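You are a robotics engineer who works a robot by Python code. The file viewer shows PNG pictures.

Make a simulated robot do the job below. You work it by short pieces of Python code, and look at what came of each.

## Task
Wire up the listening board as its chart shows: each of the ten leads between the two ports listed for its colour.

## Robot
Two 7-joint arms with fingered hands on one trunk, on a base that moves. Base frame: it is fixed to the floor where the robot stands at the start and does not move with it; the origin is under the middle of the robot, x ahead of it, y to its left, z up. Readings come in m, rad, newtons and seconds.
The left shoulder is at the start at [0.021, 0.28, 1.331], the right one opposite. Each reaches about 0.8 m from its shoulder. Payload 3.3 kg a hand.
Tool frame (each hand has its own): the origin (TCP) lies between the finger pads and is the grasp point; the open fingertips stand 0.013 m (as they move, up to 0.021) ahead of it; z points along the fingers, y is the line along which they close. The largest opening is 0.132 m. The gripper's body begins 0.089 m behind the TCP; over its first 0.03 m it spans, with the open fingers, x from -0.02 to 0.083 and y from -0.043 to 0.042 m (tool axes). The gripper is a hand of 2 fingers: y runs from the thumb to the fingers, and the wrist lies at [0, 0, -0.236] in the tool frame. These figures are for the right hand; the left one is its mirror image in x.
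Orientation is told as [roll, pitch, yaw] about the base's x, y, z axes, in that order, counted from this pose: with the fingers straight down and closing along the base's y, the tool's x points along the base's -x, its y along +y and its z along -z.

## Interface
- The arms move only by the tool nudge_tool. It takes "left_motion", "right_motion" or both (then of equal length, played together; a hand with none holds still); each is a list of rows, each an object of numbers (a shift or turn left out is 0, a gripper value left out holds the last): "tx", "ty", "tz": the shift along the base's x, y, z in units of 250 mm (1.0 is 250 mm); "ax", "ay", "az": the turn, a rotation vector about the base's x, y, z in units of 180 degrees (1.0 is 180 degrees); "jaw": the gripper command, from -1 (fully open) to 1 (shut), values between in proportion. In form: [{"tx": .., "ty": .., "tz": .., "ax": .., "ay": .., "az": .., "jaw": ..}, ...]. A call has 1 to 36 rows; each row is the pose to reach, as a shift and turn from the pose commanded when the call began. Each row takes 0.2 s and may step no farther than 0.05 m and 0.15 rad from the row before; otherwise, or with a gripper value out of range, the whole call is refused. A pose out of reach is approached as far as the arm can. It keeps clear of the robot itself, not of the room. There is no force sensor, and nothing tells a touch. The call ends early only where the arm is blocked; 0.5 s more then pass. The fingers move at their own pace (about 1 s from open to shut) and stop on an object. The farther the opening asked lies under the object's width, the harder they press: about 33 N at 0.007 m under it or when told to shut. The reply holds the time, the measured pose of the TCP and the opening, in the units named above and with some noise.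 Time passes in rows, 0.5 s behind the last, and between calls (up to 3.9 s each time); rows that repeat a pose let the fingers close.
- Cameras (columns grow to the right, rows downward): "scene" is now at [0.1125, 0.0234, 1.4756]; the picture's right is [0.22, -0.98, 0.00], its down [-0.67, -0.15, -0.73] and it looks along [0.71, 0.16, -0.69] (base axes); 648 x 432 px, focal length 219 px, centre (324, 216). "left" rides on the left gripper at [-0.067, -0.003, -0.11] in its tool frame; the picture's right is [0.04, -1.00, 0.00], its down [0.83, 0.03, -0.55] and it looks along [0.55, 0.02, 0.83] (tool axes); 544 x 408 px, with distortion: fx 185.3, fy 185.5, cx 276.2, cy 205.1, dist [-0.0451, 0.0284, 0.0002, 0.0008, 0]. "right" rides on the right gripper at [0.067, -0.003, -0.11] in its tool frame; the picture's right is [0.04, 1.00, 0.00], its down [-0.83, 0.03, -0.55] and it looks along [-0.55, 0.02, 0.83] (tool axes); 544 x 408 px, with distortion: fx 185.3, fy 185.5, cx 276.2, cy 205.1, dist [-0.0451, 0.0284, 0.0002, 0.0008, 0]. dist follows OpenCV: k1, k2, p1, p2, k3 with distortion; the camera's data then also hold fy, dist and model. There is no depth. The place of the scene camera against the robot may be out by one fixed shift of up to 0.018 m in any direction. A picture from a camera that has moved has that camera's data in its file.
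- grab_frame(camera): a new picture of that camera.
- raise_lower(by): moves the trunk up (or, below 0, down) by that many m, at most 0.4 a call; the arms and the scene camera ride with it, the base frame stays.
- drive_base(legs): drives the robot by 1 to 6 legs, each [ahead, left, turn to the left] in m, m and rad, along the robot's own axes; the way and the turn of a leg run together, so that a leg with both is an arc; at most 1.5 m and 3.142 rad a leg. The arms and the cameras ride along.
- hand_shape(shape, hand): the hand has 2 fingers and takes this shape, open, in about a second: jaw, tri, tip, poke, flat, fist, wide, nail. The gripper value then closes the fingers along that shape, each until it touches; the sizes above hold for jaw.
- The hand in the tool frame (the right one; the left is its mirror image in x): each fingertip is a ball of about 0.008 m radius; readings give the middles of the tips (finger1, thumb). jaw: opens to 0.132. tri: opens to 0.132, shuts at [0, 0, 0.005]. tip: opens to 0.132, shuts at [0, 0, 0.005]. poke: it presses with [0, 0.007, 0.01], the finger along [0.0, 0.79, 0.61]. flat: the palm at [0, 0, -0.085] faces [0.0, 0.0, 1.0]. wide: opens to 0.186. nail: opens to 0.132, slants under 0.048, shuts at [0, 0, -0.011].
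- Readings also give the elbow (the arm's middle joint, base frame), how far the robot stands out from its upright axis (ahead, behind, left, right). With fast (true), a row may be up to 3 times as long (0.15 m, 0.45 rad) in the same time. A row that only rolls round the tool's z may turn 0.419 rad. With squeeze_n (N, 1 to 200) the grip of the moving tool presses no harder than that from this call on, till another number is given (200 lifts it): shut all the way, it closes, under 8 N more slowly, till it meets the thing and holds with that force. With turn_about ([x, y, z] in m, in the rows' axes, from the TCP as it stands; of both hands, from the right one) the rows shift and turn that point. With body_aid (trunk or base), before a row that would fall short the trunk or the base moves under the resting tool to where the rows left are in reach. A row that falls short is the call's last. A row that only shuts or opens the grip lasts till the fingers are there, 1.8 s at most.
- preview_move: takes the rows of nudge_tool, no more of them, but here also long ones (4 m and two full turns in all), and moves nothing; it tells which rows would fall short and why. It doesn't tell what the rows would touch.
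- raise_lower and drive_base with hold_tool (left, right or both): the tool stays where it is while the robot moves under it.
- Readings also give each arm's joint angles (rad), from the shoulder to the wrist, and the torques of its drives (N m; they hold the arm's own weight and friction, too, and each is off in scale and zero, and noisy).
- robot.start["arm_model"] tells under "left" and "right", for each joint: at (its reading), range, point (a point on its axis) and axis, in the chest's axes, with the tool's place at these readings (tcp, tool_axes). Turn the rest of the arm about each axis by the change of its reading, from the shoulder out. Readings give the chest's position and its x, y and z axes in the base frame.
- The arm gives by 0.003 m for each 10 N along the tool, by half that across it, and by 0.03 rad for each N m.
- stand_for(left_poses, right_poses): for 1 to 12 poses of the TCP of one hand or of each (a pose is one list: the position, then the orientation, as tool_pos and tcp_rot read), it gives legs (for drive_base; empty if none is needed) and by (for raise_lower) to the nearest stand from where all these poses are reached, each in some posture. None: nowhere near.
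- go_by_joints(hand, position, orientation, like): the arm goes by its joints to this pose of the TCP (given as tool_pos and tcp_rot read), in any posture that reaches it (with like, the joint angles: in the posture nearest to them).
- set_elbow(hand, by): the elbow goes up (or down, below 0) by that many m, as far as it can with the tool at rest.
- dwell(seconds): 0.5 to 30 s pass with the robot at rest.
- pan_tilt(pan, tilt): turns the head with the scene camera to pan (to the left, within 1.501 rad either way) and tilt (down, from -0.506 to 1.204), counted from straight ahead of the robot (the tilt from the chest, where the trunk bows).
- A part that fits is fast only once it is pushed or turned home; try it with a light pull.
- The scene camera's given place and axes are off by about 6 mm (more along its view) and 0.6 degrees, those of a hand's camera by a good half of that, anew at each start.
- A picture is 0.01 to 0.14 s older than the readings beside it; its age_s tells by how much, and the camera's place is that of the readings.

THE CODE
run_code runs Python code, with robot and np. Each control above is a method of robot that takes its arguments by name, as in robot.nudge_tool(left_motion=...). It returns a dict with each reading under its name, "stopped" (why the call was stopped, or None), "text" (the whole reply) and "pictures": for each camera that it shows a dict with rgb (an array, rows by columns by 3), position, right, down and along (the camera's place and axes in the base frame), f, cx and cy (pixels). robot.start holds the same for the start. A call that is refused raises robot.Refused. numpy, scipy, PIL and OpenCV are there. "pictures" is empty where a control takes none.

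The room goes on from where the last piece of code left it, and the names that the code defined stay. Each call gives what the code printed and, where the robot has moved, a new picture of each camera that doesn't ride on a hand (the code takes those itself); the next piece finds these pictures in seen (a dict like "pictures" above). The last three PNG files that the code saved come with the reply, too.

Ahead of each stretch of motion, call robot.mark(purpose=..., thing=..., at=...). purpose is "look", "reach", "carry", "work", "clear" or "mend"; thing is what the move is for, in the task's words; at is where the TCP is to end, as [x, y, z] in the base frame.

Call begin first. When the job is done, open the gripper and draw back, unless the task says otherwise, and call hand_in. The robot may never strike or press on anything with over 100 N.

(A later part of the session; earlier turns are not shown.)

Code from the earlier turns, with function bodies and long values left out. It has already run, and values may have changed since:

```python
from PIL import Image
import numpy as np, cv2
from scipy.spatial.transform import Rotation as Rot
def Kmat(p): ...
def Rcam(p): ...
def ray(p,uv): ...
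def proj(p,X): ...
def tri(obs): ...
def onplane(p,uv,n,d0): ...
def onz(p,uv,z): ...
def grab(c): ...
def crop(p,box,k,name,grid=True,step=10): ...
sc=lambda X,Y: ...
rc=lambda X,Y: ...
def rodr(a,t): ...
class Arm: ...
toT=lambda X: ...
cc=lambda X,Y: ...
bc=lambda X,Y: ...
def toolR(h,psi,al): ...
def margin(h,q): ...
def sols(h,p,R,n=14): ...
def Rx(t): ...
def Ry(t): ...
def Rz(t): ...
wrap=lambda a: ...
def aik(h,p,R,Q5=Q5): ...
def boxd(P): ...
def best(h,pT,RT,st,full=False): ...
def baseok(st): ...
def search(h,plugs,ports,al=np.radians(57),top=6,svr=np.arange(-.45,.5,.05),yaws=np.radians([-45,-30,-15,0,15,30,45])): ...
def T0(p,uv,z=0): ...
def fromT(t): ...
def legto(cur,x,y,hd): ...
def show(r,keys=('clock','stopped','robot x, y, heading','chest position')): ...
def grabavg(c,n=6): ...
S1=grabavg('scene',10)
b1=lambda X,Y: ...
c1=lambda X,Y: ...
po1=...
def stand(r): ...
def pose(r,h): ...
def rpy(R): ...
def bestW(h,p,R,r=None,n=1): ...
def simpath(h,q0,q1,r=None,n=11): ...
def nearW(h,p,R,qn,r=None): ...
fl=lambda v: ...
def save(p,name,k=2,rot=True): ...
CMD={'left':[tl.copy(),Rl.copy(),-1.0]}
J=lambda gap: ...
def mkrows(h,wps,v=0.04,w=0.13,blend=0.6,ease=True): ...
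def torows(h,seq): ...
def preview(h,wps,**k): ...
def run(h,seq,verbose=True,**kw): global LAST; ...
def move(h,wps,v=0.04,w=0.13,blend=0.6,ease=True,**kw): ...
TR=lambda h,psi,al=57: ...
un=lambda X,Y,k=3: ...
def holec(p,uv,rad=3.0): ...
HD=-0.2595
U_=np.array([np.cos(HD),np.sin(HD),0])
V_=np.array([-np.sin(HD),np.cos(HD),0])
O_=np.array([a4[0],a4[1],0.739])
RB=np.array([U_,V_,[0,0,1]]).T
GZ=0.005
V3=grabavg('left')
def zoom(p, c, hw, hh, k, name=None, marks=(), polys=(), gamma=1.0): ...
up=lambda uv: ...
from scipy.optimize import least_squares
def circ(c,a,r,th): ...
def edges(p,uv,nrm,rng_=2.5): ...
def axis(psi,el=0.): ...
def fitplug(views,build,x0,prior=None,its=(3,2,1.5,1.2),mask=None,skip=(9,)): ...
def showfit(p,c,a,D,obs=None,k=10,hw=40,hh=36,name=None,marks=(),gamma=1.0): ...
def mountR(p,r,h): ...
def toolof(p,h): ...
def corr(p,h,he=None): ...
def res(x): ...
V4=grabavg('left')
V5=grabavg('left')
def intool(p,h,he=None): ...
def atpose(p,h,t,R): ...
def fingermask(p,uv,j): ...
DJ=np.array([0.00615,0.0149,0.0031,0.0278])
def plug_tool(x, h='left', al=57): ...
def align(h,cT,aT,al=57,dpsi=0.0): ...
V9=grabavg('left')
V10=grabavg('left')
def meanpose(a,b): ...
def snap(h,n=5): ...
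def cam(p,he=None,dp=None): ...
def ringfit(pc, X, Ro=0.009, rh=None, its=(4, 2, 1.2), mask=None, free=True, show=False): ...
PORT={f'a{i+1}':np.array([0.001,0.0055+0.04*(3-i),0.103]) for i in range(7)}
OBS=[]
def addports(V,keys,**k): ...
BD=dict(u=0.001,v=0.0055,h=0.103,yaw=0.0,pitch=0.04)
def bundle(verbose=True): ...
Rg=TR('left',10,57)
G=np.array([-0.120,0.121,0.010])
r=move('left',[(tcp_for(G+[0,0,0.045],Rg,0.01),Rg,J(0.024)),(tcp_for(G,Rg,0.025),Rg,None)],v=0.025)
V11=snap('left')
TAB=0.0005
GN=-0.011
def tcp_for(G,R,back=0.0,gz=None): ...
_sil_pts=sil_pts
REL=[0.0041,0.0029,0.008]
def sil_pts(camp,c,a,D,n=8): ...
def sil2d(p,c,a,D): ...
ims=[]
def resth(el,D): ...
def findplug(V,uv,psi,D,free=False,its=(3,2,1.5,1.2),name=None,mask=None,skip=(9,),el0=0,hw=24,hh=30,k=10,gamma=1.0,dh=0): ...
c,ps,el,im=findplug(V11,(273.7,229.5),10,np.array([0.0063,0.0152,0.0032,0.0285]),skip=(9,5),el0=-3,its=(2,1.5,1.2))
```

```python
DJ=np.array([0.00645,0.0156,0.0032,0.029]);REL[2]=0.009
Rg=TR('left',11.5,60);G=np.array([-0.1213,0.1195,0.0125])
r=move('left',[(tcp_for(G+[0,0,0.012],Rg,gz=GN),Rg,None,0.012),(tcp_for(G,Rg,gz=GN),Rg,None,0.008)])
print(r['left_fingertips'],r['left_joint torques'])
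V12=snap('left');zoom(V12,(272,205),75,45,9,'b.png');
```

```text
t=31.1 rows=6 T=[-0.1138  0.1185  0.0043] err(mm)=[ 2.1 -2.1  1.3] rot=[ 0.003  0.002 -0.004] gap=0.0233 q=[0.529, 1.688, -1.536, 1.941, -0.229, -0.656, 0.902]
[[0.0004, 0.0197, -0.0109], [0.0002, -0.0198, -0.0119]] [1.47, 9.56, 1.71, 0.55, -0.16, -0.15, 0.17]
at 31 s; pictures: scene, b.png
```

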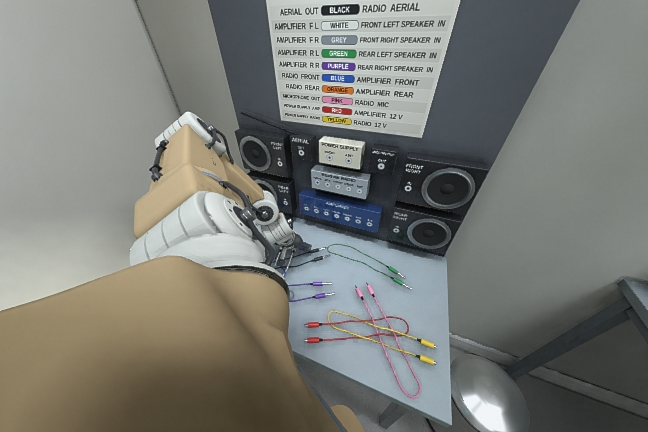

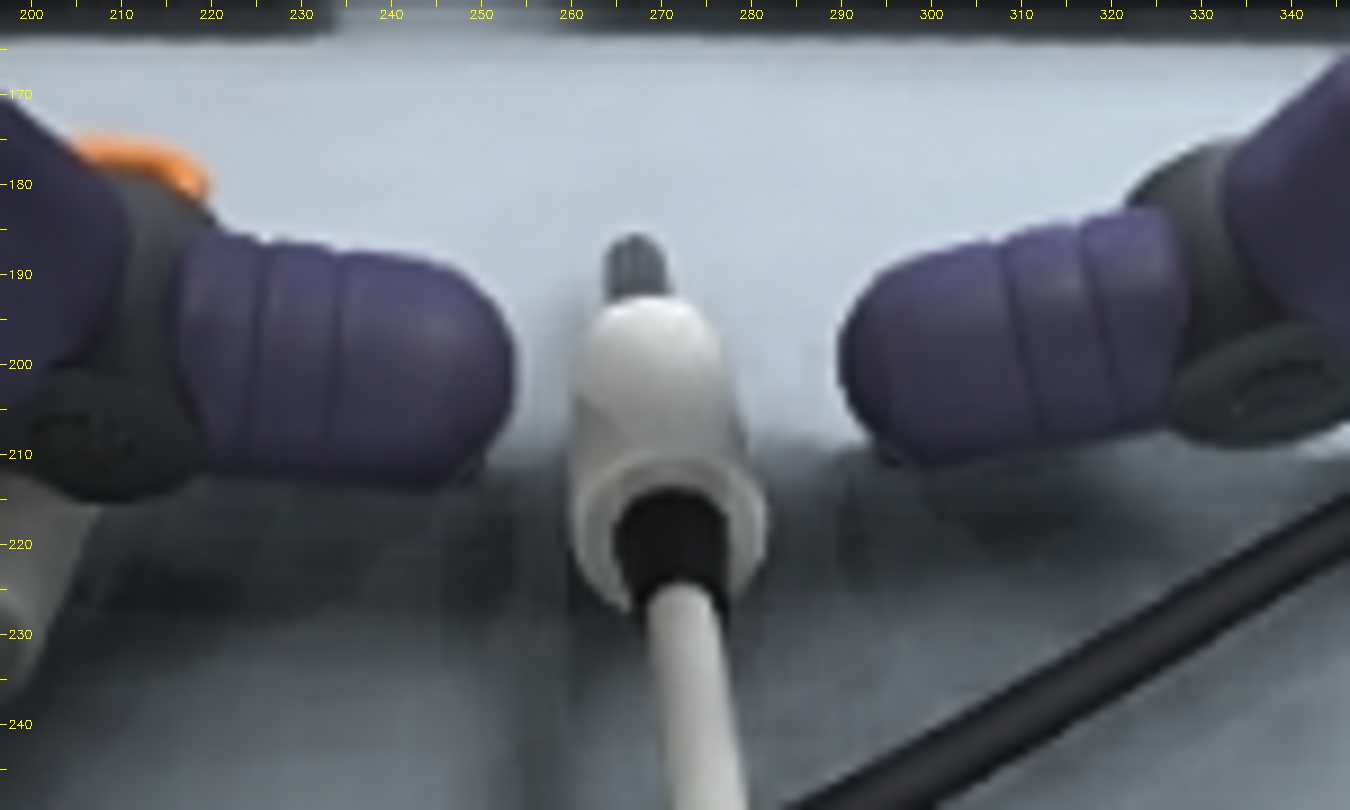

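```python
p0=CMD['left'][0]+np.array([0,0,-0.003])+0.001*V_-0.001*U_
r=run('left',[(p0,Rg,CMD['left'][2]),(p0,Rg,1.0)],squeeze_n=5)
print(r['left_fingertips'],r['left_joint torques'])
V13=snap('left');zoom(V13,(272,205),75,45,9,'b.png');
```

```text
t=32.2 rows=2 T=[-0.116   0.1198  0.0011] err(mm)=[ 0.9 -1.8  1.1] rot=[-0.    -0.001  0.   ] gap=0.0105 q=[0.518, 1.681, -1.548, 1.934, -0.195, -0.654, 0.894]
[[-0.0001, 0.0121, -0.0108], [0.0005, -0.0141, -0.0123]] [0.75, 9.49, 1.55, 0.65, 0.0, 0.07, -0.01]
at 32 s; pictures: scene, b.png
```

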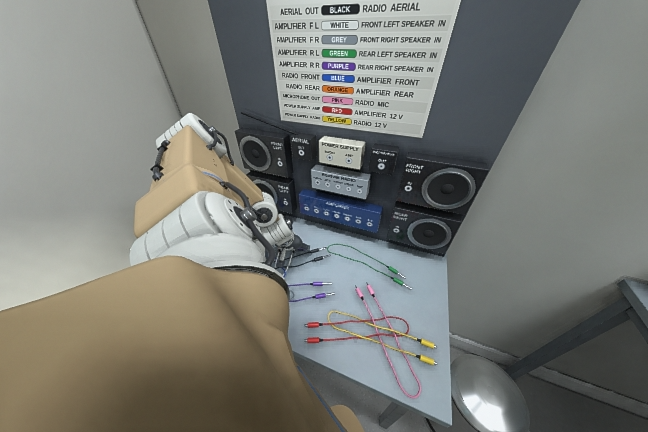

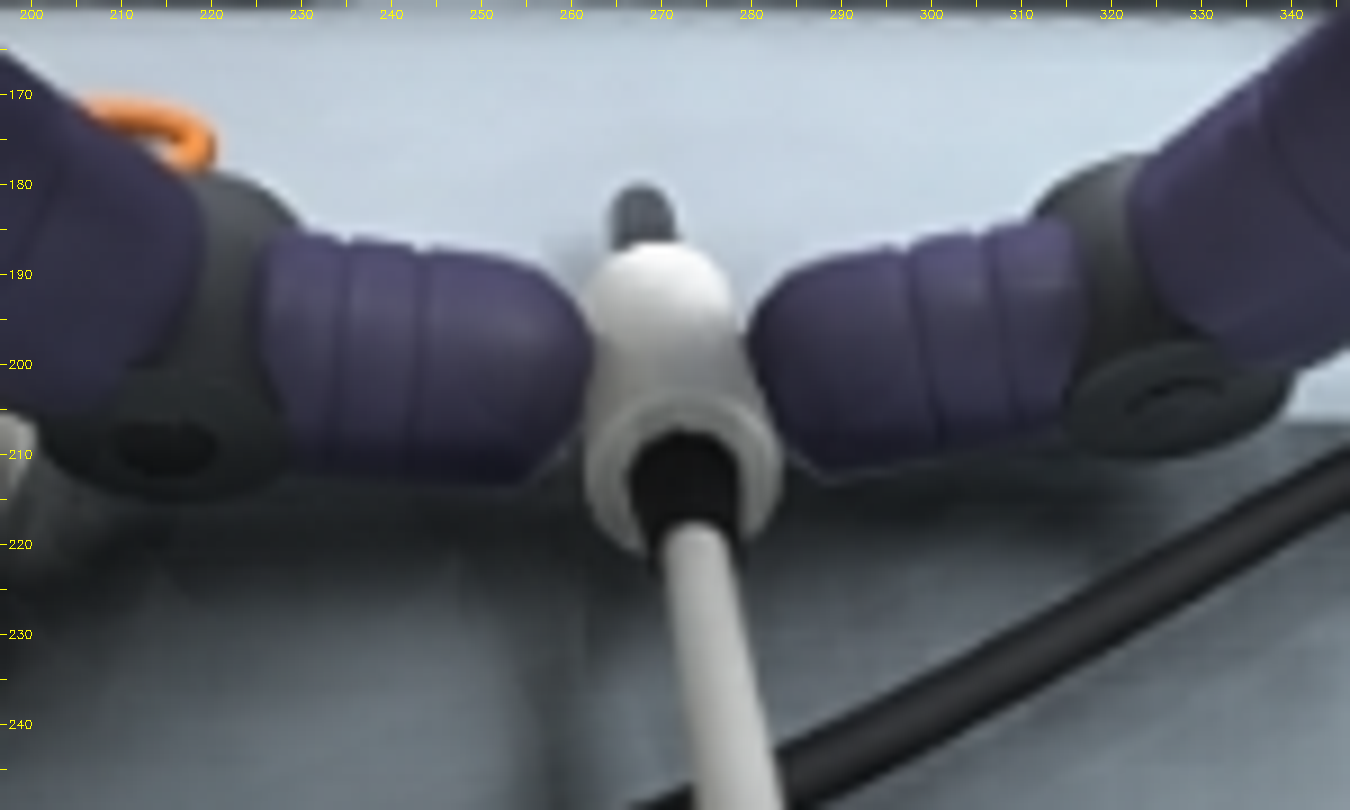

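```python
robot.mark(purpose='carry',thing='white lead',at=fl(fromT(PORT['a1']+[-0.01,0,-0.009])))
BY=BD['yaw'];Ri=toolR('left',HD+BY,np.radians(57))
Gp=PORT['a1']+[-0.025-0.0446,0,0]
r=move('left',[(p0+[0,0,0.016],None,None,0.008),(tcp_for(Gp+[-0.03,0,-0.03],Ri,gz=GN),None,None,0.022),(tcp_for(Gp,Ri,gz=GN),Ri,None,0.02)])
print(r['left_fingertips'],r['left_joint torques'])
V14=snap('left');zoom(V14,(272,195),75,45,9,'b.png');save(V14,'a.png')
```

```text
t=34.6 rows=9 T=[-0.0662  0.1281  0.0935] err(mm)=[ 0.2  3.1 -0.4] rot=[ 0.002  0.001 -0.002] gap=0.0104 q=[0.654, 1.916, -1.436, 1.97, -0.321, -0.41, 0.7]
[[-0.0001, 0.0121, -0.0108], [0.0005, -0.0141, -0.0123]] [1.46, 10.27, 3.98, -0.41, 0.73, -0.28, -0.01]
at 35 s; pictures: scene, b.png, a.png
```

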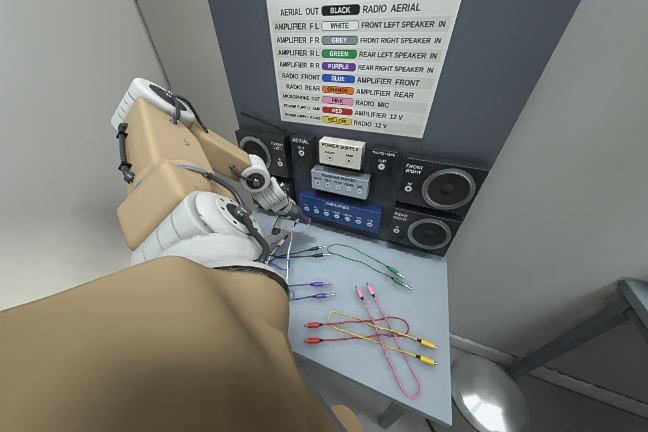

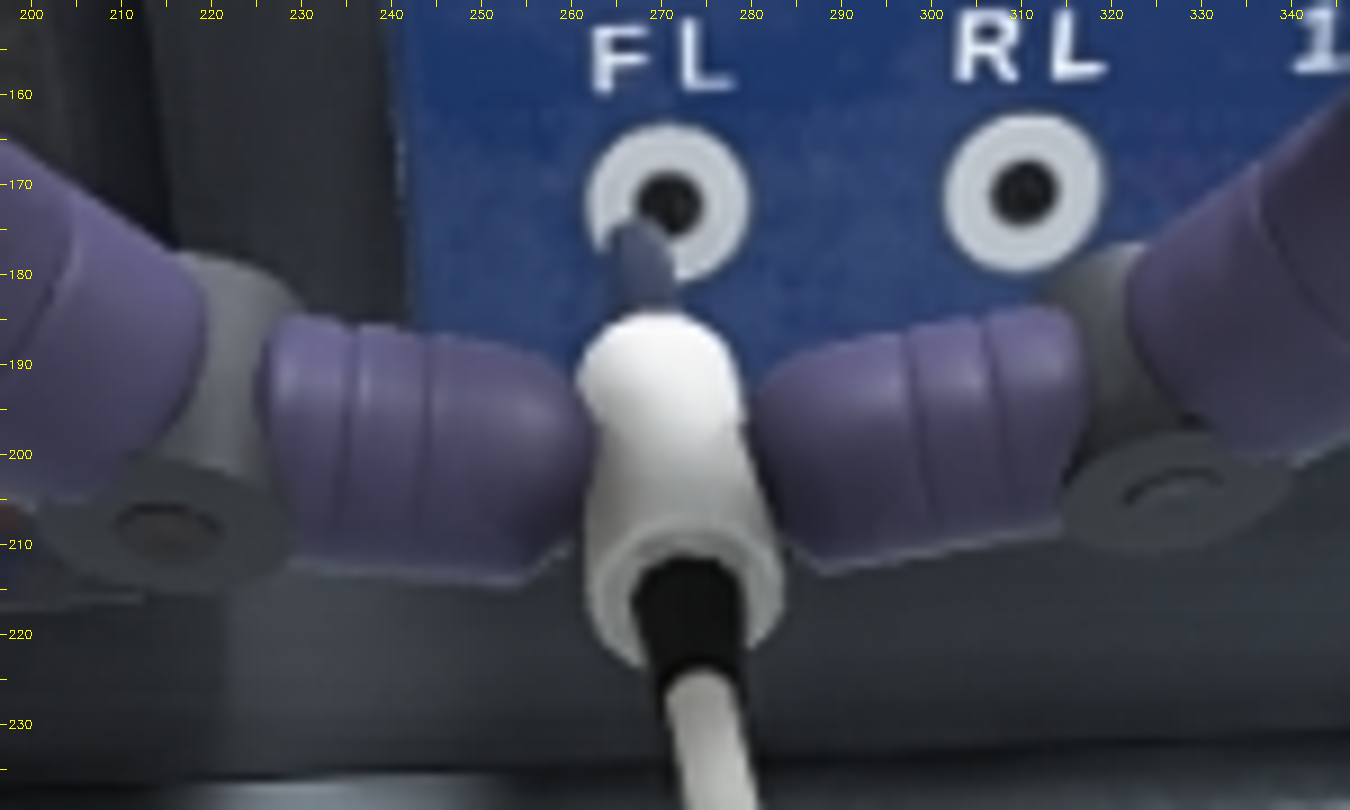

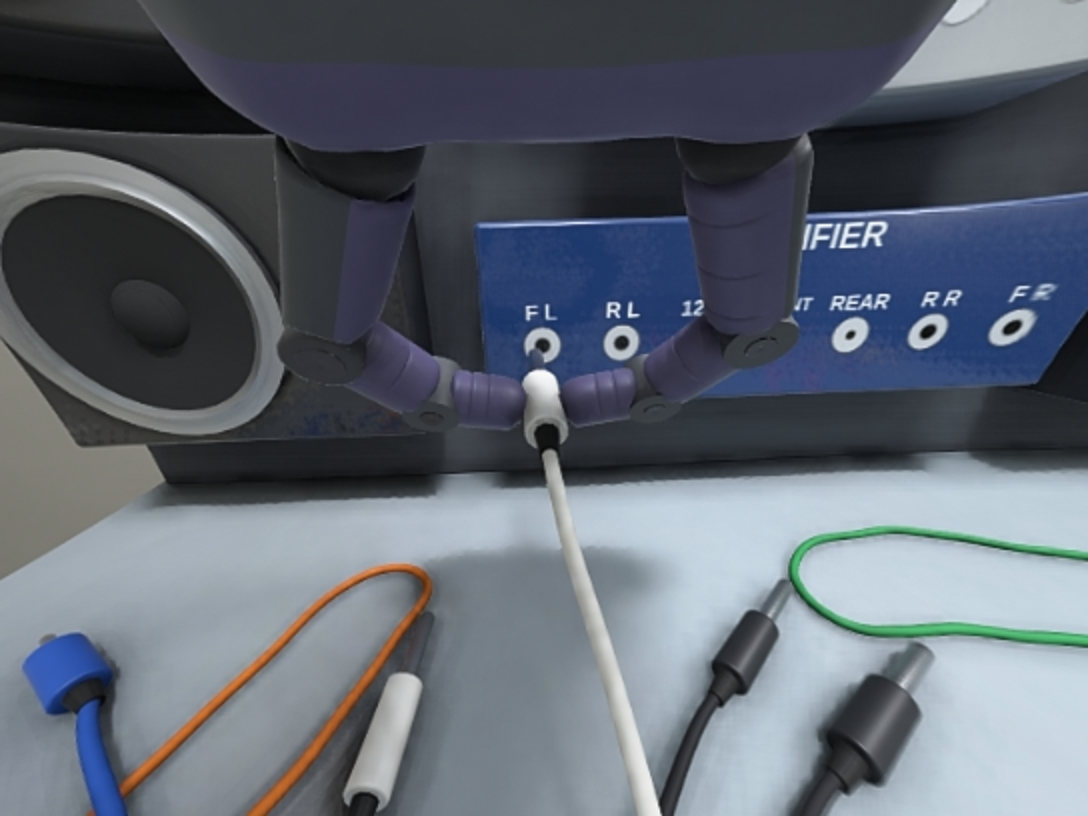

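```python
V15=snap('left');print('pose change mm',(toolof(V15,'left')[0]-toolof(V14,'left')[0])*1e3)
def handview(V,al=57,gz=GN):
    h=V['hand'];Rn=toolR(h,HD,np.radians(al));t=fromT([0,0,0])-Rn[:,2]*gz
    return atpose(V,h,t,Rn),t,Rn
def inhand(V,D,x0=(0,0,-0.001,0,0.05),gz=GN,pu=(0,0.002),skip=(9,),its=(3,2,1.5,1.2),mask=fingermask,gamma=1.0,hw=22,hh=32):
    pc,t,Rn=handview(V,gz=gz)
    build=lambda x,j:(fromT(x[:3]),axis(x[3],x[4]),D)
    x,obs,e=fitplug([pc],build,x0,mask=mask,prior=lambda x:np.array([(x[0]-pu[0])/pu[1]]),skip=skip,its=its)
    print('in hand: c(mm)',(x[:3]*1e3).round(2),'yaw,el',np.degrees(x[3:5]).round(2),'rms',round(e,2))
    im=showfit(pc,*build(x,0),k=12,hw=hw,hh=hh,gamma=gamma)
    return Rn.T@(fromT(x[:3])-t),Rn.T@axis(x[3],x[4]),x,im
ims=[]
for V,e0 in((V13,-0.05),(V14,0.12),(V15,0.12)):
    cT,aT,xh,im=inhand(V,DJ,(0,0,-0.001,0,e0));ims.append(im)
Image.fromarray(np.hstack(ims)).save('a.png')
for V in(V14,V15):
  for k in('a1','a2','a5','a6','a7'):
    uv,ro,e,fr,X=ringfit(cam(V),fromT(PORT[k]));print(k,up(uv).round(2),round(ro*1e3,2),round(e,2),fr,(toT(X)-PORT[k])*1e3)
```

```text
pose change mm [-0.2027  0.0092 -0.2905]
in hand: c(mm) [ 0.64  0.89 -2.38] yaw,el [0.87 0.11] rms 0.23
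in hand: c(mm) [-0.11  0.85 -2.14] yaw,el [1.33 8.41] rms 0.36
in hand: c(mm) [ 0.14  0.83 -2.25] yaw,el [1.33 8.51] rms 0.35
a1 [270.73 172.34] 8.95 0.06 0.8 [ 0.      0.0137 -0.1018]
a2 [310.23 171.03] 8.9 0.09 1.0 [-0.      0.0897 -0.2008]
a5 [424.6  167.06] 8.96 0.07 1.0 [ 0.      0.2773 -0.0078]
a6 [463.24 165.46] 8.95 0.06 1.0 [0.     0.3954 0.0164]
a7 [505.15 163.41] 8.96 0.1 0.975 [ 0.      0.4346 -0.059 ]
a1 [270.65 172.  ] 8.95 0.07 0.8 [0.     0.069  0.0754]
a2 [310.15 170.63] 8.92 0.11 1.0 [0.     0.1555 0.0404]
a5 [424.48 166.79] 8.96 0.08 1.0 [0.     0.4161 0.1409]
a6 [463.1  165.16] 8.94 0.06 1.0 [0.     0.5582 0.1908]
a7 [504.98 163.09] 8.91 0.1 0.975 [0.     0.6478 0.1428]
at 35 s; pictures: a.png
```

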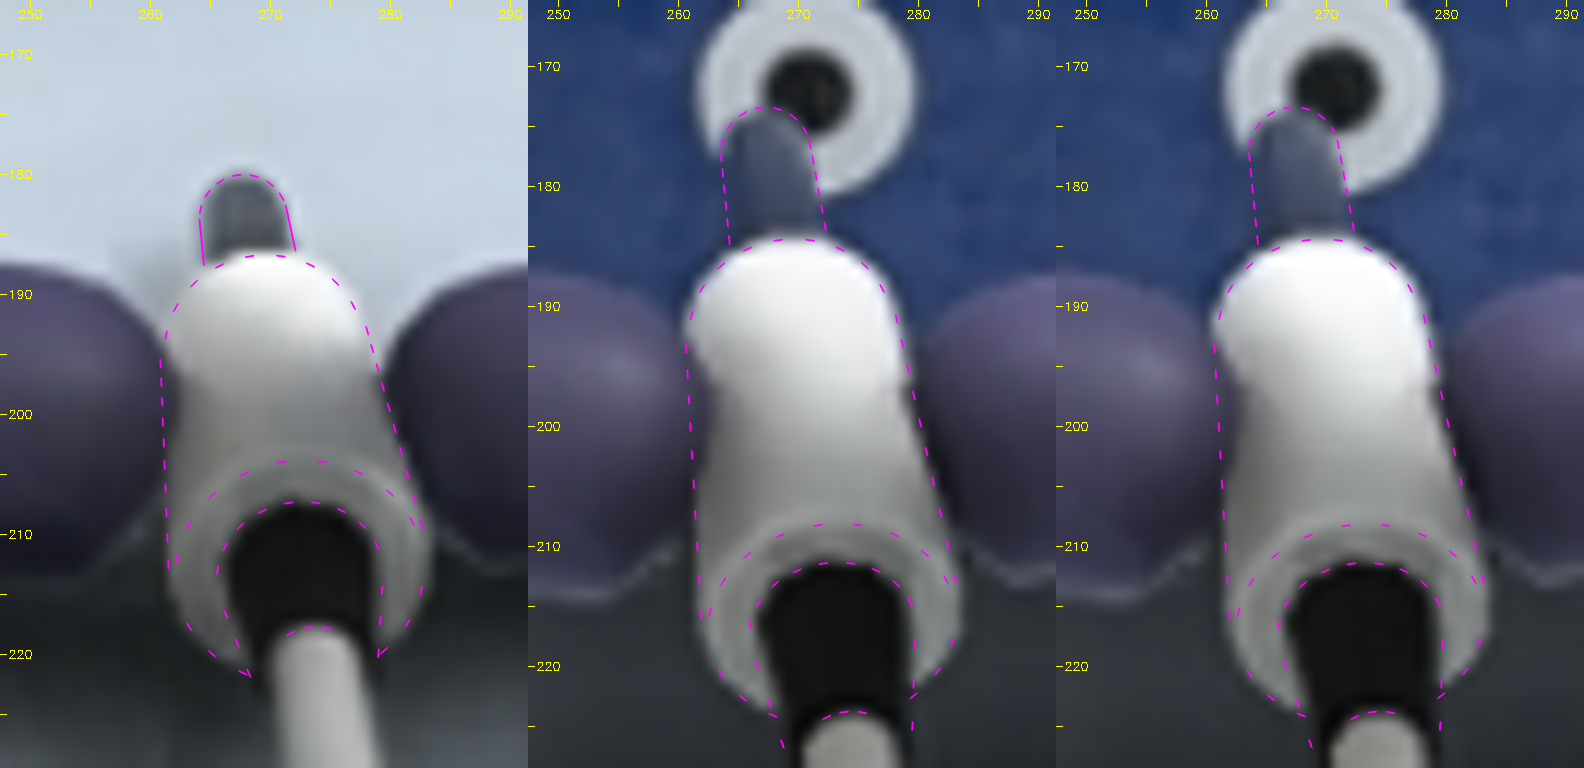

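```python
def locate(V,keys,target=None,add=True,verbose=True,minfr=0.45):
    V['dp']=np.zeros(6);pc=cam(V);ob=[]
    for k in keys:
        uv0=proj(pc,fromT(PORT[k]))
        if not(8<uv0[0]<536 and 8<uv0[1]<400):continue
        uv,ro,e,fr,X=ringfit(pc,fromT(PORT[k]),its=(3,2,1.2),free=False)
        d=(toT(X)-PORT[k])*1e3;ok=fr>=minfr and np.abs(d).max()<4
        if verbose and (ok or k==target):print(f'  {k} fr={fr:.2f} d={d[1:].round(2)}',end=';')
        if ok: ob.append((k,uv,0.15 if fr>0.75 else 0.3))
    if verbose:print()
    if not ob: print('no ports seen');return V['tool']
    def f(dp):
        c=cam(V,dp=dp);return np.r_[dp[:3]/0.0006,dp[3:]/0.002,np.concatenate([(proj(c,fromT(PORT[k]))-uv)/(s*(1 if k==target else 2.5)) for k,uv,s in ob])]
    s=least_squares(f,np.zeros(6),x_scale=1e-3,loss='soft_l1');V['dp']=s.x
    if add:
        for k,uv,sg in ob:
            if sg<0.2:OBS.append((V,k,uv,0.2))
    t,R=V['tool'];return t+s.x[:3],Rot.from_rotvec(s.x[3:]).as_matrix()@R
def want(h,cT,aT,D,port,standoff,Rnow,roll=0.0,el=0.0):
    n=axis(BD['yaw'],el);a=Rnow@aT;k=np.cross(a,n);R=Rot.from_rotvec(k/max(np.linalg.norm(k),1e-9)*np.arcsin(np.linalg.norm(k))).as_matrix()@Rnow
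    y=R[:,1];cur=np.arctan2(y[2]*np.sign(y@V_),abs(y@V_));R=Rot.from_rotvec(n*(roll-cur)).as_matrix()@R
    tipT=cT+aT*(D[1]+D[3]);return fromT(port)-standoff*n-R@tipT,R
def report(tR,cT,aT,D,port):
    t,R=tR;tip=toT(t+R@(cT+aT*(D[1]+D[3])));a=RB.T@R@aT
    print('tip-port mm (u,v,h)',((tip-port)*1e3).round(2),'yaw,el',np.degrees([np.arctan2(a[1],a[0])-BD['yaw'],np.arcsin(a[2])]).round(2),'tilt',np.degrees(np.arcsin(-R[2,2])).round(1))
def servo(h,tR,tRw,gain=1.0):
    (t,R),(tw,Rw)=tR,tRw;pc,Rc,_=CMD[h]
    return tw-gain*(t-pc),Rot.from_rotvec(-gain*Rot.from_matrix(R@Rc.T).as_rotvec()).as_matrix()@Rw
AMPK=['a%d'%i for i in range(1,8)]+['RL','RR']
tR=locate(V15,AMPK,'a1');report(tR,cT,aT,DJ,PORT['a1']);print('actual-cmd',RB.T@(tR[0]-CMD['left'][0])*1e3)
pw,Rw=servo('left',tR,want('left',cT,aT,DJ,PORT['a1'],0.006,tR[1]),0.5)
r=move('left',[(pw,Rw,None)],v=0.008,w=0.06,squeeze_n=12)
V16=snap('left');cT,aT,xh,im=inhand(V16,DJ,xh);tR=locate(V16,AMPK,'a1');report(tR,cT,aT,DJ,PORT['a1']);print('actual-cmd',RB.T@(tR[0]-CMD['left'][0])*1e3)
Image.fromarray(im).save('a.png')
```

```text
a1 fr=0.80 d=[0.07 0.07];  a2 fr=1.00 d=[0.15 0.04];  a4 fr=0.62 d=[-3.08 -1.2 ];  a5 fr=1.00 d=[0.41 0.14];  a6 fr=1.00 d=[0.56 0.19];  a7 fr=0.97 d=[0.63 0.14];
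tip-port mm (u,v,h) [-25.09   3.92   3.32] yaw,el [1.16 8.4 ] tilt 57.1
actual-cmd [ 0.2684  1.5627 -0.9555]
t=36.4 rows=5 T=[-0.0481  0.1231  0.0976] err(mm)=[0.6 0.5 1.7] rot=[-0.001 -0.004  0.006] gap=0.0091 q=[0.667, 1.845, -1.234, 1.798, -0.637, -0.197, 0.716]
in hand: c(mm) [ 1.36  0.76 -2.57] yaw,el [ 1.6  12.08] rms 0.46
  a1 fr=0.85 d=[-0.43  0.7 ];  a2 fr=0.93 d=[-0.23  0.63];numpy/_core/fromnumeric.py:3860: RuntimeWarning: Mean of empty slice.
  return _methods._mean(a, axis=axis, dtype=dtype,
numpy/_core/_methods.py:144: RuntimeWarning: invalid value encountered in scalar divide
  ret = ret.dtype.type(ret / rcount)
  a4 fr=0.53 d=[0.33 0.55];  a5 fr=1.00 d=[0.37 0.6 ];  a6 fr=1.00 d=[0.59 0.55];  a7 fr=0.95 d=[0.77 0.52];
tip-port mm (u,v,h) [-5.02  0.29  3.53] yaw,el [0.63 3.81] tilt 65.3
actual-cmd [0.0956 0.7686 0.5954]
at 37 s; pictures: scene, a.png
```

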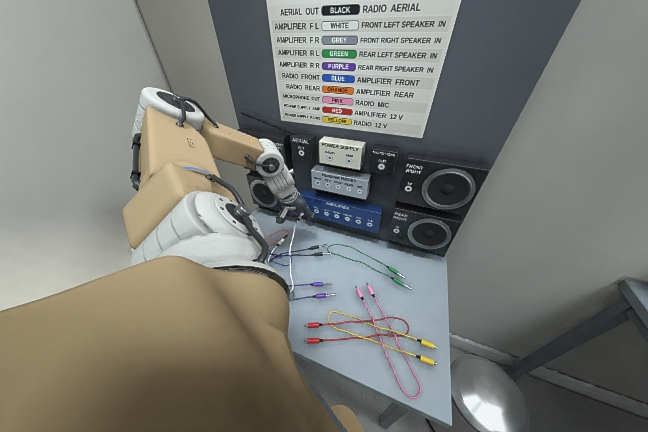

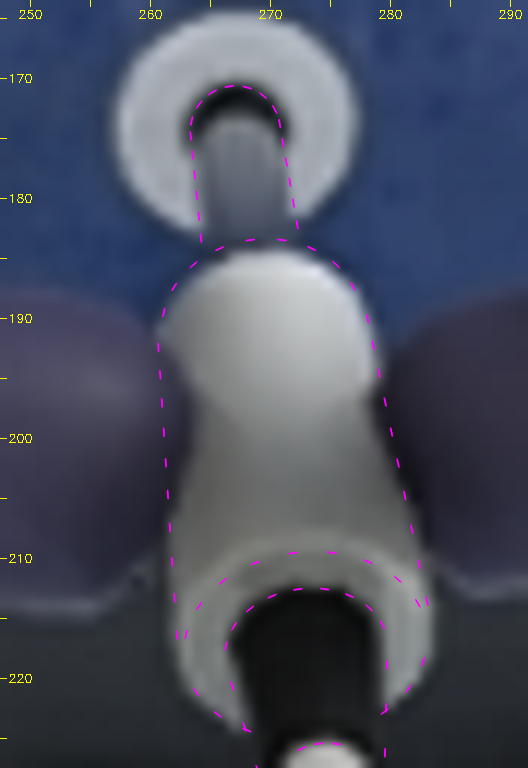

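```python
import warnings;warnings.filterwarnings('ignore')
cT,aT,xh,im=inhand(V16,DJ,(0.0001,0.00083,-0.00225,np.radians(1.33),np.radians(8.5)),its=(0.8,0.7,0.6))
report(tR,cT,aT,DJ,PORT['a1']);Image.fromarray(im).save('a.png')
```

```text
in hand: c(mm) [ 0.32  0.76 -2.68] yaw,el [1.3  9.63] rms 0.25
tip-port mm (u,v,h) [-5.98  0.07  1.66] yaw,el [0.33 1.36] tilt 65.3
at 37 s; pictures: a.png
```

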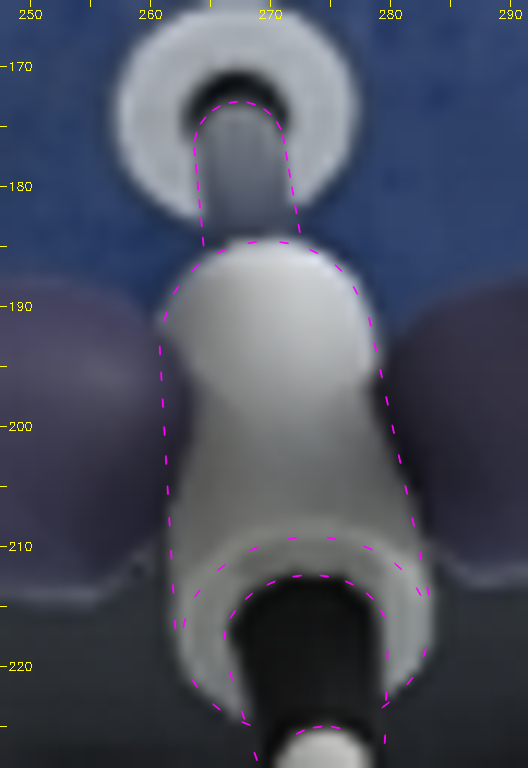

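```python
robot.mark(purpose='work',thing='white lead',at=fl(fromT(PORT['a1']+[-0.01,0,-0.009])))
p1,R1=servo('left',tR,want('left',cT,aT,DJ,PORT['a1'],0.002,tR[1]),0.8);n=axis(BD['yaw'])
r=run('left',[(p1,R1,1.0)]+[(p1+d*n,R1,1.0) for d in(0.002,0.005,0.009,0.013,0.017)]);print(r['left_joint torques'])
V17=snap('left');cT2,aT2,xh2,im=inhand(V17,DJ,xh,skip=(9,4,3),its=(2,1.2,0.8));tR=locate(V17,AMPK,'a1');report(tR,cT2,aT2,DJ,PORT['a1']);print('actual-cmd',RB.T@(tR[0]-CMD['left'][0])*1e3)
Image.fromarray(im).save('a.png')
```

```text
t=38.2 rows=6 T=[-0.0298  0.124   0.0949] err(mm)=[-1.8  0.8 -0.4] rot=[-0.001 -0.001  0.004] gap=0.009 q=[0.667, 1.772, -1.157, 1.669, -0.728, -0.141, 0.661]
[4.25, 10.47, 6.42, -1.19, 1.54, -0.59, 0.02]
in hand: c(mm) [ 0.15  0.82 -2.71] yaw,el [ 2.71 12.04] rms 0.27
  a1 fr=0.70 d=[1.13 1.12];  a2 fr=0.57 d=[1.45 1.05];  a4 fr=1.00 d=[2.18 1.06];  a5 fr=1.00 d=[2.56 1.1 ];  a6 fr=1.00 d=[3.   1.12];
tip-port mm (u,v,h) [12.4  -0.02  0.11] yaw,el [1.33 2.28] tilt 66.8
actual-cmd [-2.2994 -0.7192 -1.2026]
at 38 s; pictures: scene, a.png
```

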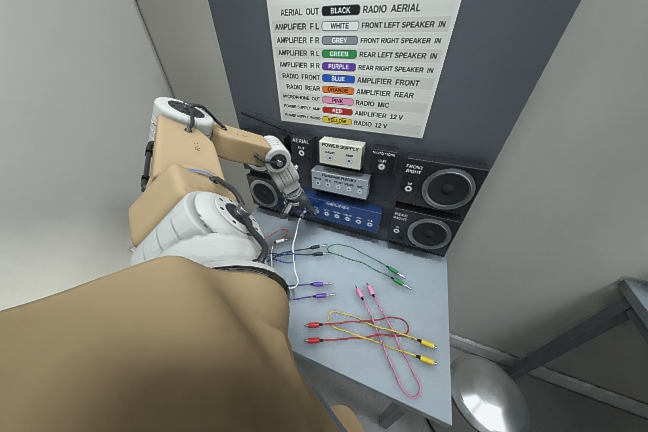

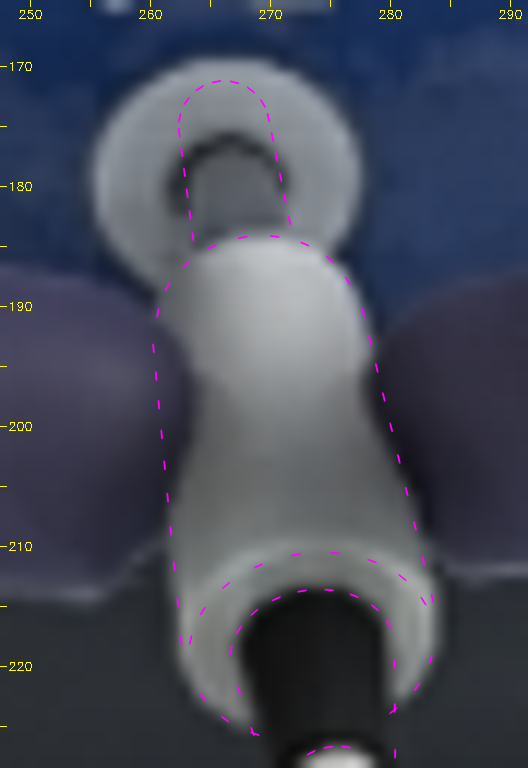

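```python
p2=CMD['left'][0]+0.0006*V_+np.array([0,0,0.001])
r=run('left',[(p2+d*n,R1,1.0) for d in(0.004,0.008,0.012,0.016,0.019,0.0205)]);print(r['left_joint torques'])
V18=snap('left');cT2,aT2,xh2,im=inhand(V18,DJ,xh2,skip=(9,4,3),its=(2,1.2,0.8),pu=(0,0.004));tR=locate(V18,AMPK,'a1');report(tR,cT2,aT2,DJ,PORT['a1']);print('actual-cmd',RB.T@(tR[0]-CMD['left'][0])*1e3)
Image.fromarray(im).save('a.png');save(V18,'b.png')
```

```text
t=40.0 rows=6 T=[-0.0106  0.124   0.0966] err(mm)=[-3.1 -0.1  0.3] rot=[-0.001  0.003  0.001] gap=0.0087 q=[0.674, 1.714, -1.101, 1.555, -0.787, -0.108, 0.6]
[6.83, 12.4, 8.23, -2.49, 2.38, -1.49, 0.07]
in hand: c(mm) [-1.71  0.79 -2.6 ] yaw,el [1.25 9.8 ] rms 0.28
  a1 fr=0.55 d=[-0.95  2.13];  a3 fr=0.70 d=[-0.05  1.04];  a4 fr=1.00 d=[0.04 1.07];  a5 fr=1.00 d=[0.08 1.15];  RL fr=1.00 d=[-0.18  1.23];
tip-port mm (u,v,h) [29.76  0.41 -0.3 ] yaw,el [-0.28 -0.19] tilt 67.0
actual-cmd [-3.7245  0.0595 -1.143 ]
at 40 s; pictures: scene, a.png, b.png
```

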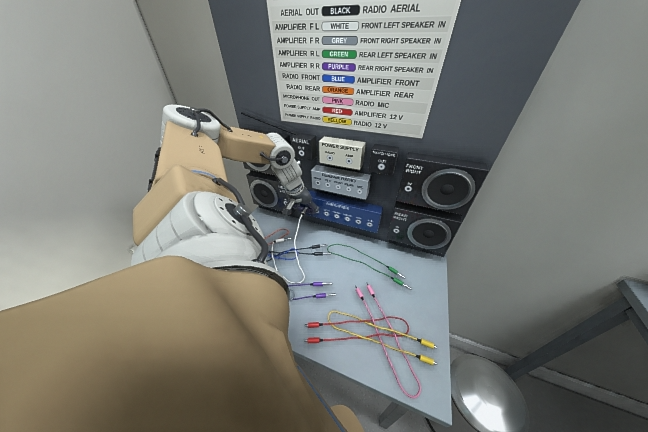

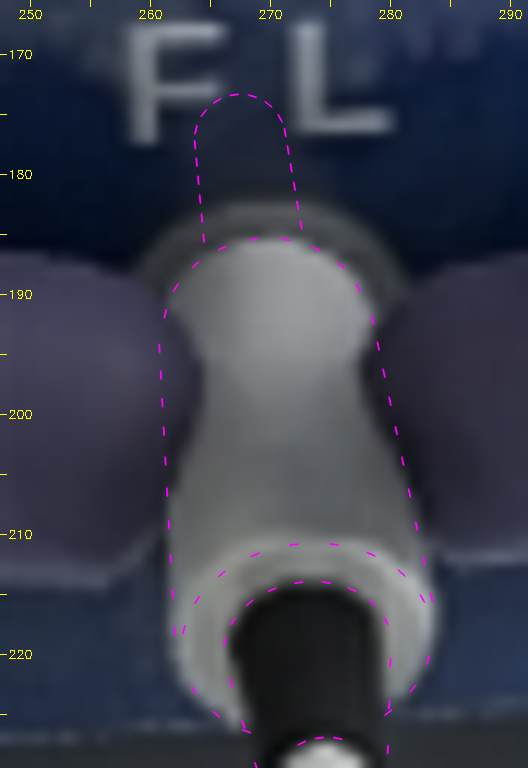

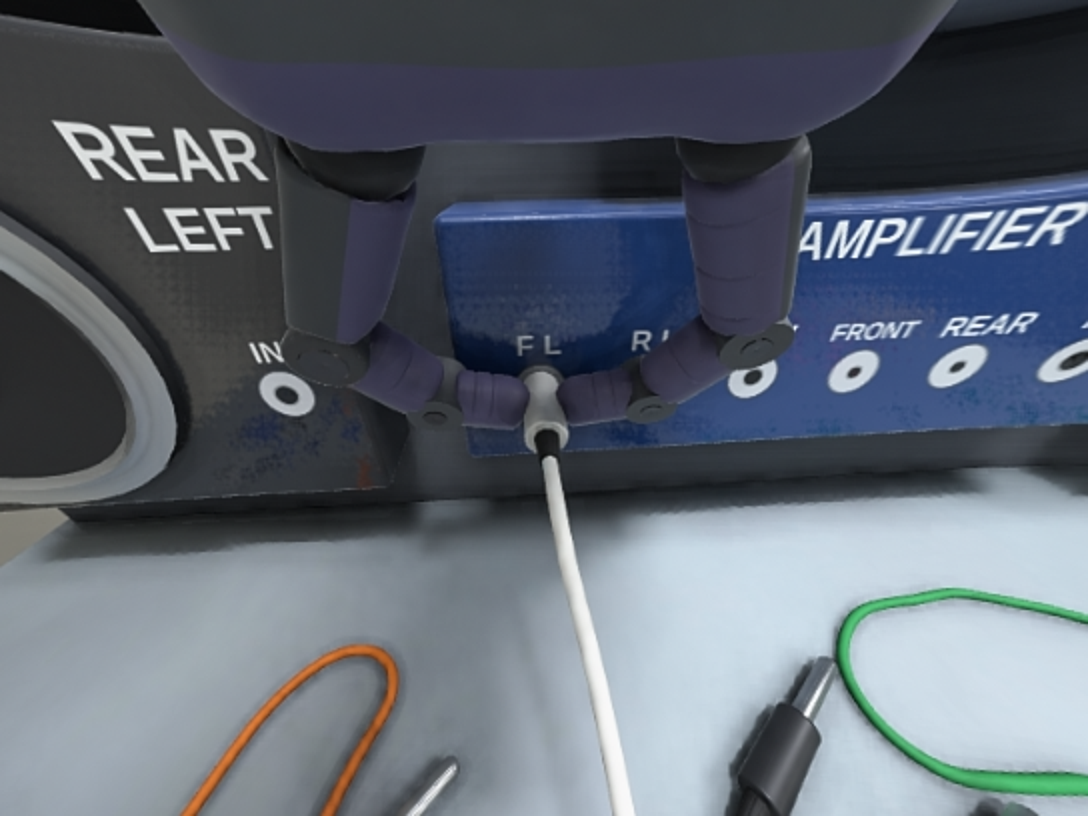

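```python
def release(h,gap=0.019,unload=0.0025,lift=0.035,back=0.03,then=(),**k):
    p,R,_=CMD[h];n=axis(BD['yaw']);p=p-unload*n
    seq=[(p,R,CMD[h][2]),(p,R,J(gap))]
    keep=CMD[h];CMD[h]=[p,R,J(gap)]
    up_=-R[:,2]
    seq+=mkrows(h,[(p+0.022*up_,R,None,0.012),(p+lift*up_-back*n,R,None,0.03)]+list(then),**k);CMD[h]=keep
    return run(h,seq)
robot.mark(purpose='clear',thing='white lead',at=fl(fromT((-0.08,0.09,0.135))))
r=release('left',then=[(fromT((-0.085,0.06,0.135)),TR('left',0,60),None)])
V19=snap('left');save(V19,'a.png',3)
r=robot.hand_shape(shape='jaw',hand='left');LAST=r;CMD['left'][2]=-1.0
# scene camera offset from known points
kn=[(fromT(PORT[k]),b1(*po1[k])) for k in AMPK]+[(fromT((-0.0893,-0.2827,0.007)),c1(927,343)),(fromT((-0.1265,-0.2740,0.007)),c1(901,395)),(fromT((-0.1213,0.1192,0.008)),c1(243,166))]
def scorr(p,x=None):
    x=SE if x is None else x;q=dict(p);R=Rcam(p);q['position']=p['position']+R@x[:3];Rc=R@Rot.from_rotvec(x[3:]).as_matrix();q['right'],q['down'],q['along']=Rc.T;return q
f=lambda x:np.r_[x[:3]/0.012,x[3:]/0.008,np.concatenate([(proj(scorr(S1,x),X)-uv)/0.3 for X,uv in kn])]
so=least_squares(f,np.zeros(6),x_scale=1e-3);SE=so.x;print(SE*1e3,np.abs(so.fun).max())
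S1c=scorr(S1)
for k in po1:
    X=toT(onplane(S1c,b1(*po1[k]),axis(BD['yaw']),axis(BD['yaw'])@fromT([BD['u'],0,0])));print(k,(X*1e3).round(1))
    if k not in PORT:PORT[k]=X
```

```text
t=42.9 rows=9 T=[-0.0858  0.0602  0.1341] err(mm)=[-0.8  0.2 -0.9] rot=[ 0.    -0.003  0.   ] gap=0.018 q=[0.698, 1.878, -1.114, 2.166, -0.806, -0.478, 0.979]
[ -1.2793 -16.95   -13.2262  -0.4819  -3.174   -4.3905] 1.5216524116031376
FL [ -4.1 215.8 269.3]
RL [ -4.1 215.2 104.8]
aer [ -2.9 131.2 322.7]
psR [ -1.6  36.8 323.3]
psA [ -0.7 -23.2 324. ]
mic [   0.6 -118.4  323.8]
FR [   1.8 -203.5  271.7]
RR [   1.8 -204.8  106.1]
r1 [ -2.2  78.5 226.6]
r2 [ -1.6  42.1 227.2]
r3 [ -1.1   6.3 227.4]
r4 [ -0.6 -30.2 227.6]
r5 [ -0.1 -66.  227.8]
a1 [ -2.8 125.7 102.5]
a2 [ -2.3  85.5 103. ]
a3 [ -1.7  45.5 103.2]
a4 [ -1.1   5.1 103.2]
a5 [ -0.6 -35.  103.5]
a6 [  0. -75. 103.]
a7 [   0.6 -114.6  103.3]
at 44 s; pictures: scene, a.png
```

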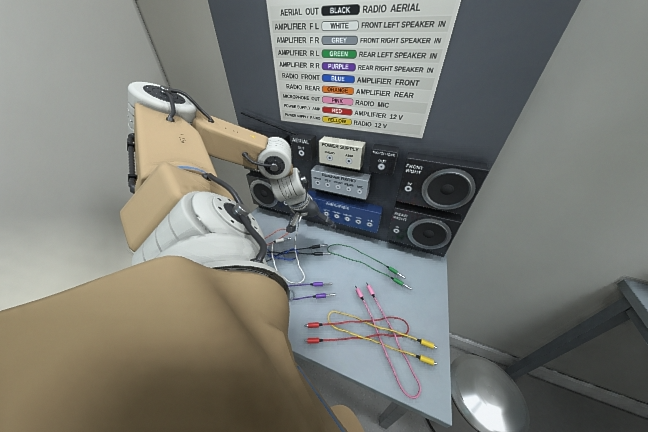

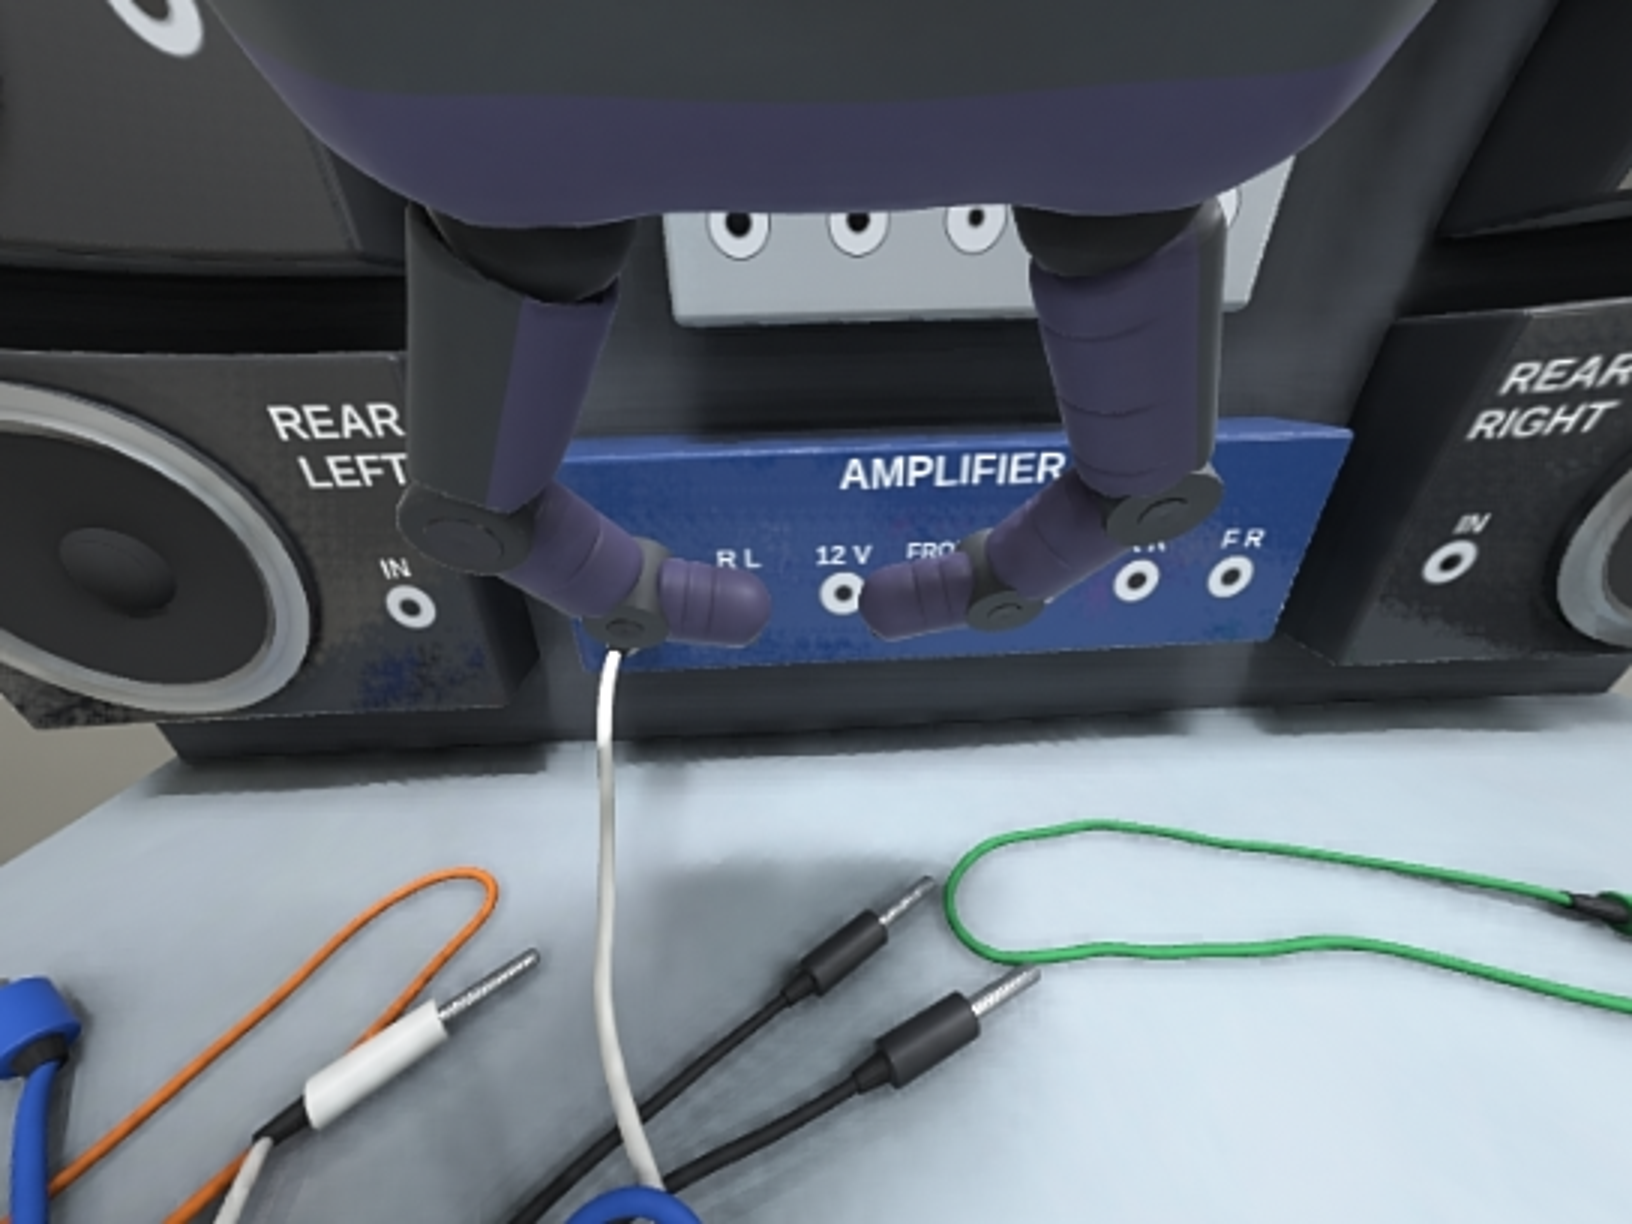

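```python
V20=snap('left');locate(V20,AMPK)
def seat(V,key,D,skip=(9,4,3),its=(2.5,1.5,1.0),d0=0.0,k=10,hw=26,hh=22,gamma=0.8):
    pc=cam(V);n=axis(BD['yaw']);P=fromT(PORT[key])
    build=lambda x,j:(P-(D[1]+x[0])*axis(BD['yaw']+x[1],x[2]),axis(BD['yaw']+x[1],x[2]),D)
    x,obs,e=fitplug([pc],build,[d0,0,0],prior=lambda x:x[1:3]/0.01,skip=skip,its=its,mask=fingermask)
    print(key,'gap mm',round(x[0]*1e3,2),'yaw,el',np.degrees(x[1:]).round(1),'rms',round(e,2))
    return showfit(pc,*build(x,0),k=k,hw=hw,hh=hh,gamma=gamma)
im=seat(V20,'a1',DJ);Image.fromarray(im).save('a.png')
S3=scorr(grabavg('scene'));crop(S3,(330,235,430,305),10,'b.png')
```

```text
a2 fr=1.00 d=[-0.2  -0.32];  a3 fr=1.00 d=[-0.3  -0.31];  a4 fr=1.00 d=[-0.41 -0.32];  a5 fr=1.00 d=[-0.54 -0.22];  a7 fr=1.00 d=[-0.73 -0.41];  RL fr=1.00 d=[ 0.02 -0.1 ];  RR fr=1.00 d=[-0.9  -0.23];
a1 gap mm -0.19 yaw,el [0.1 0.1] rms 0.3
at 44 s; pictures: a.png, b.png
```

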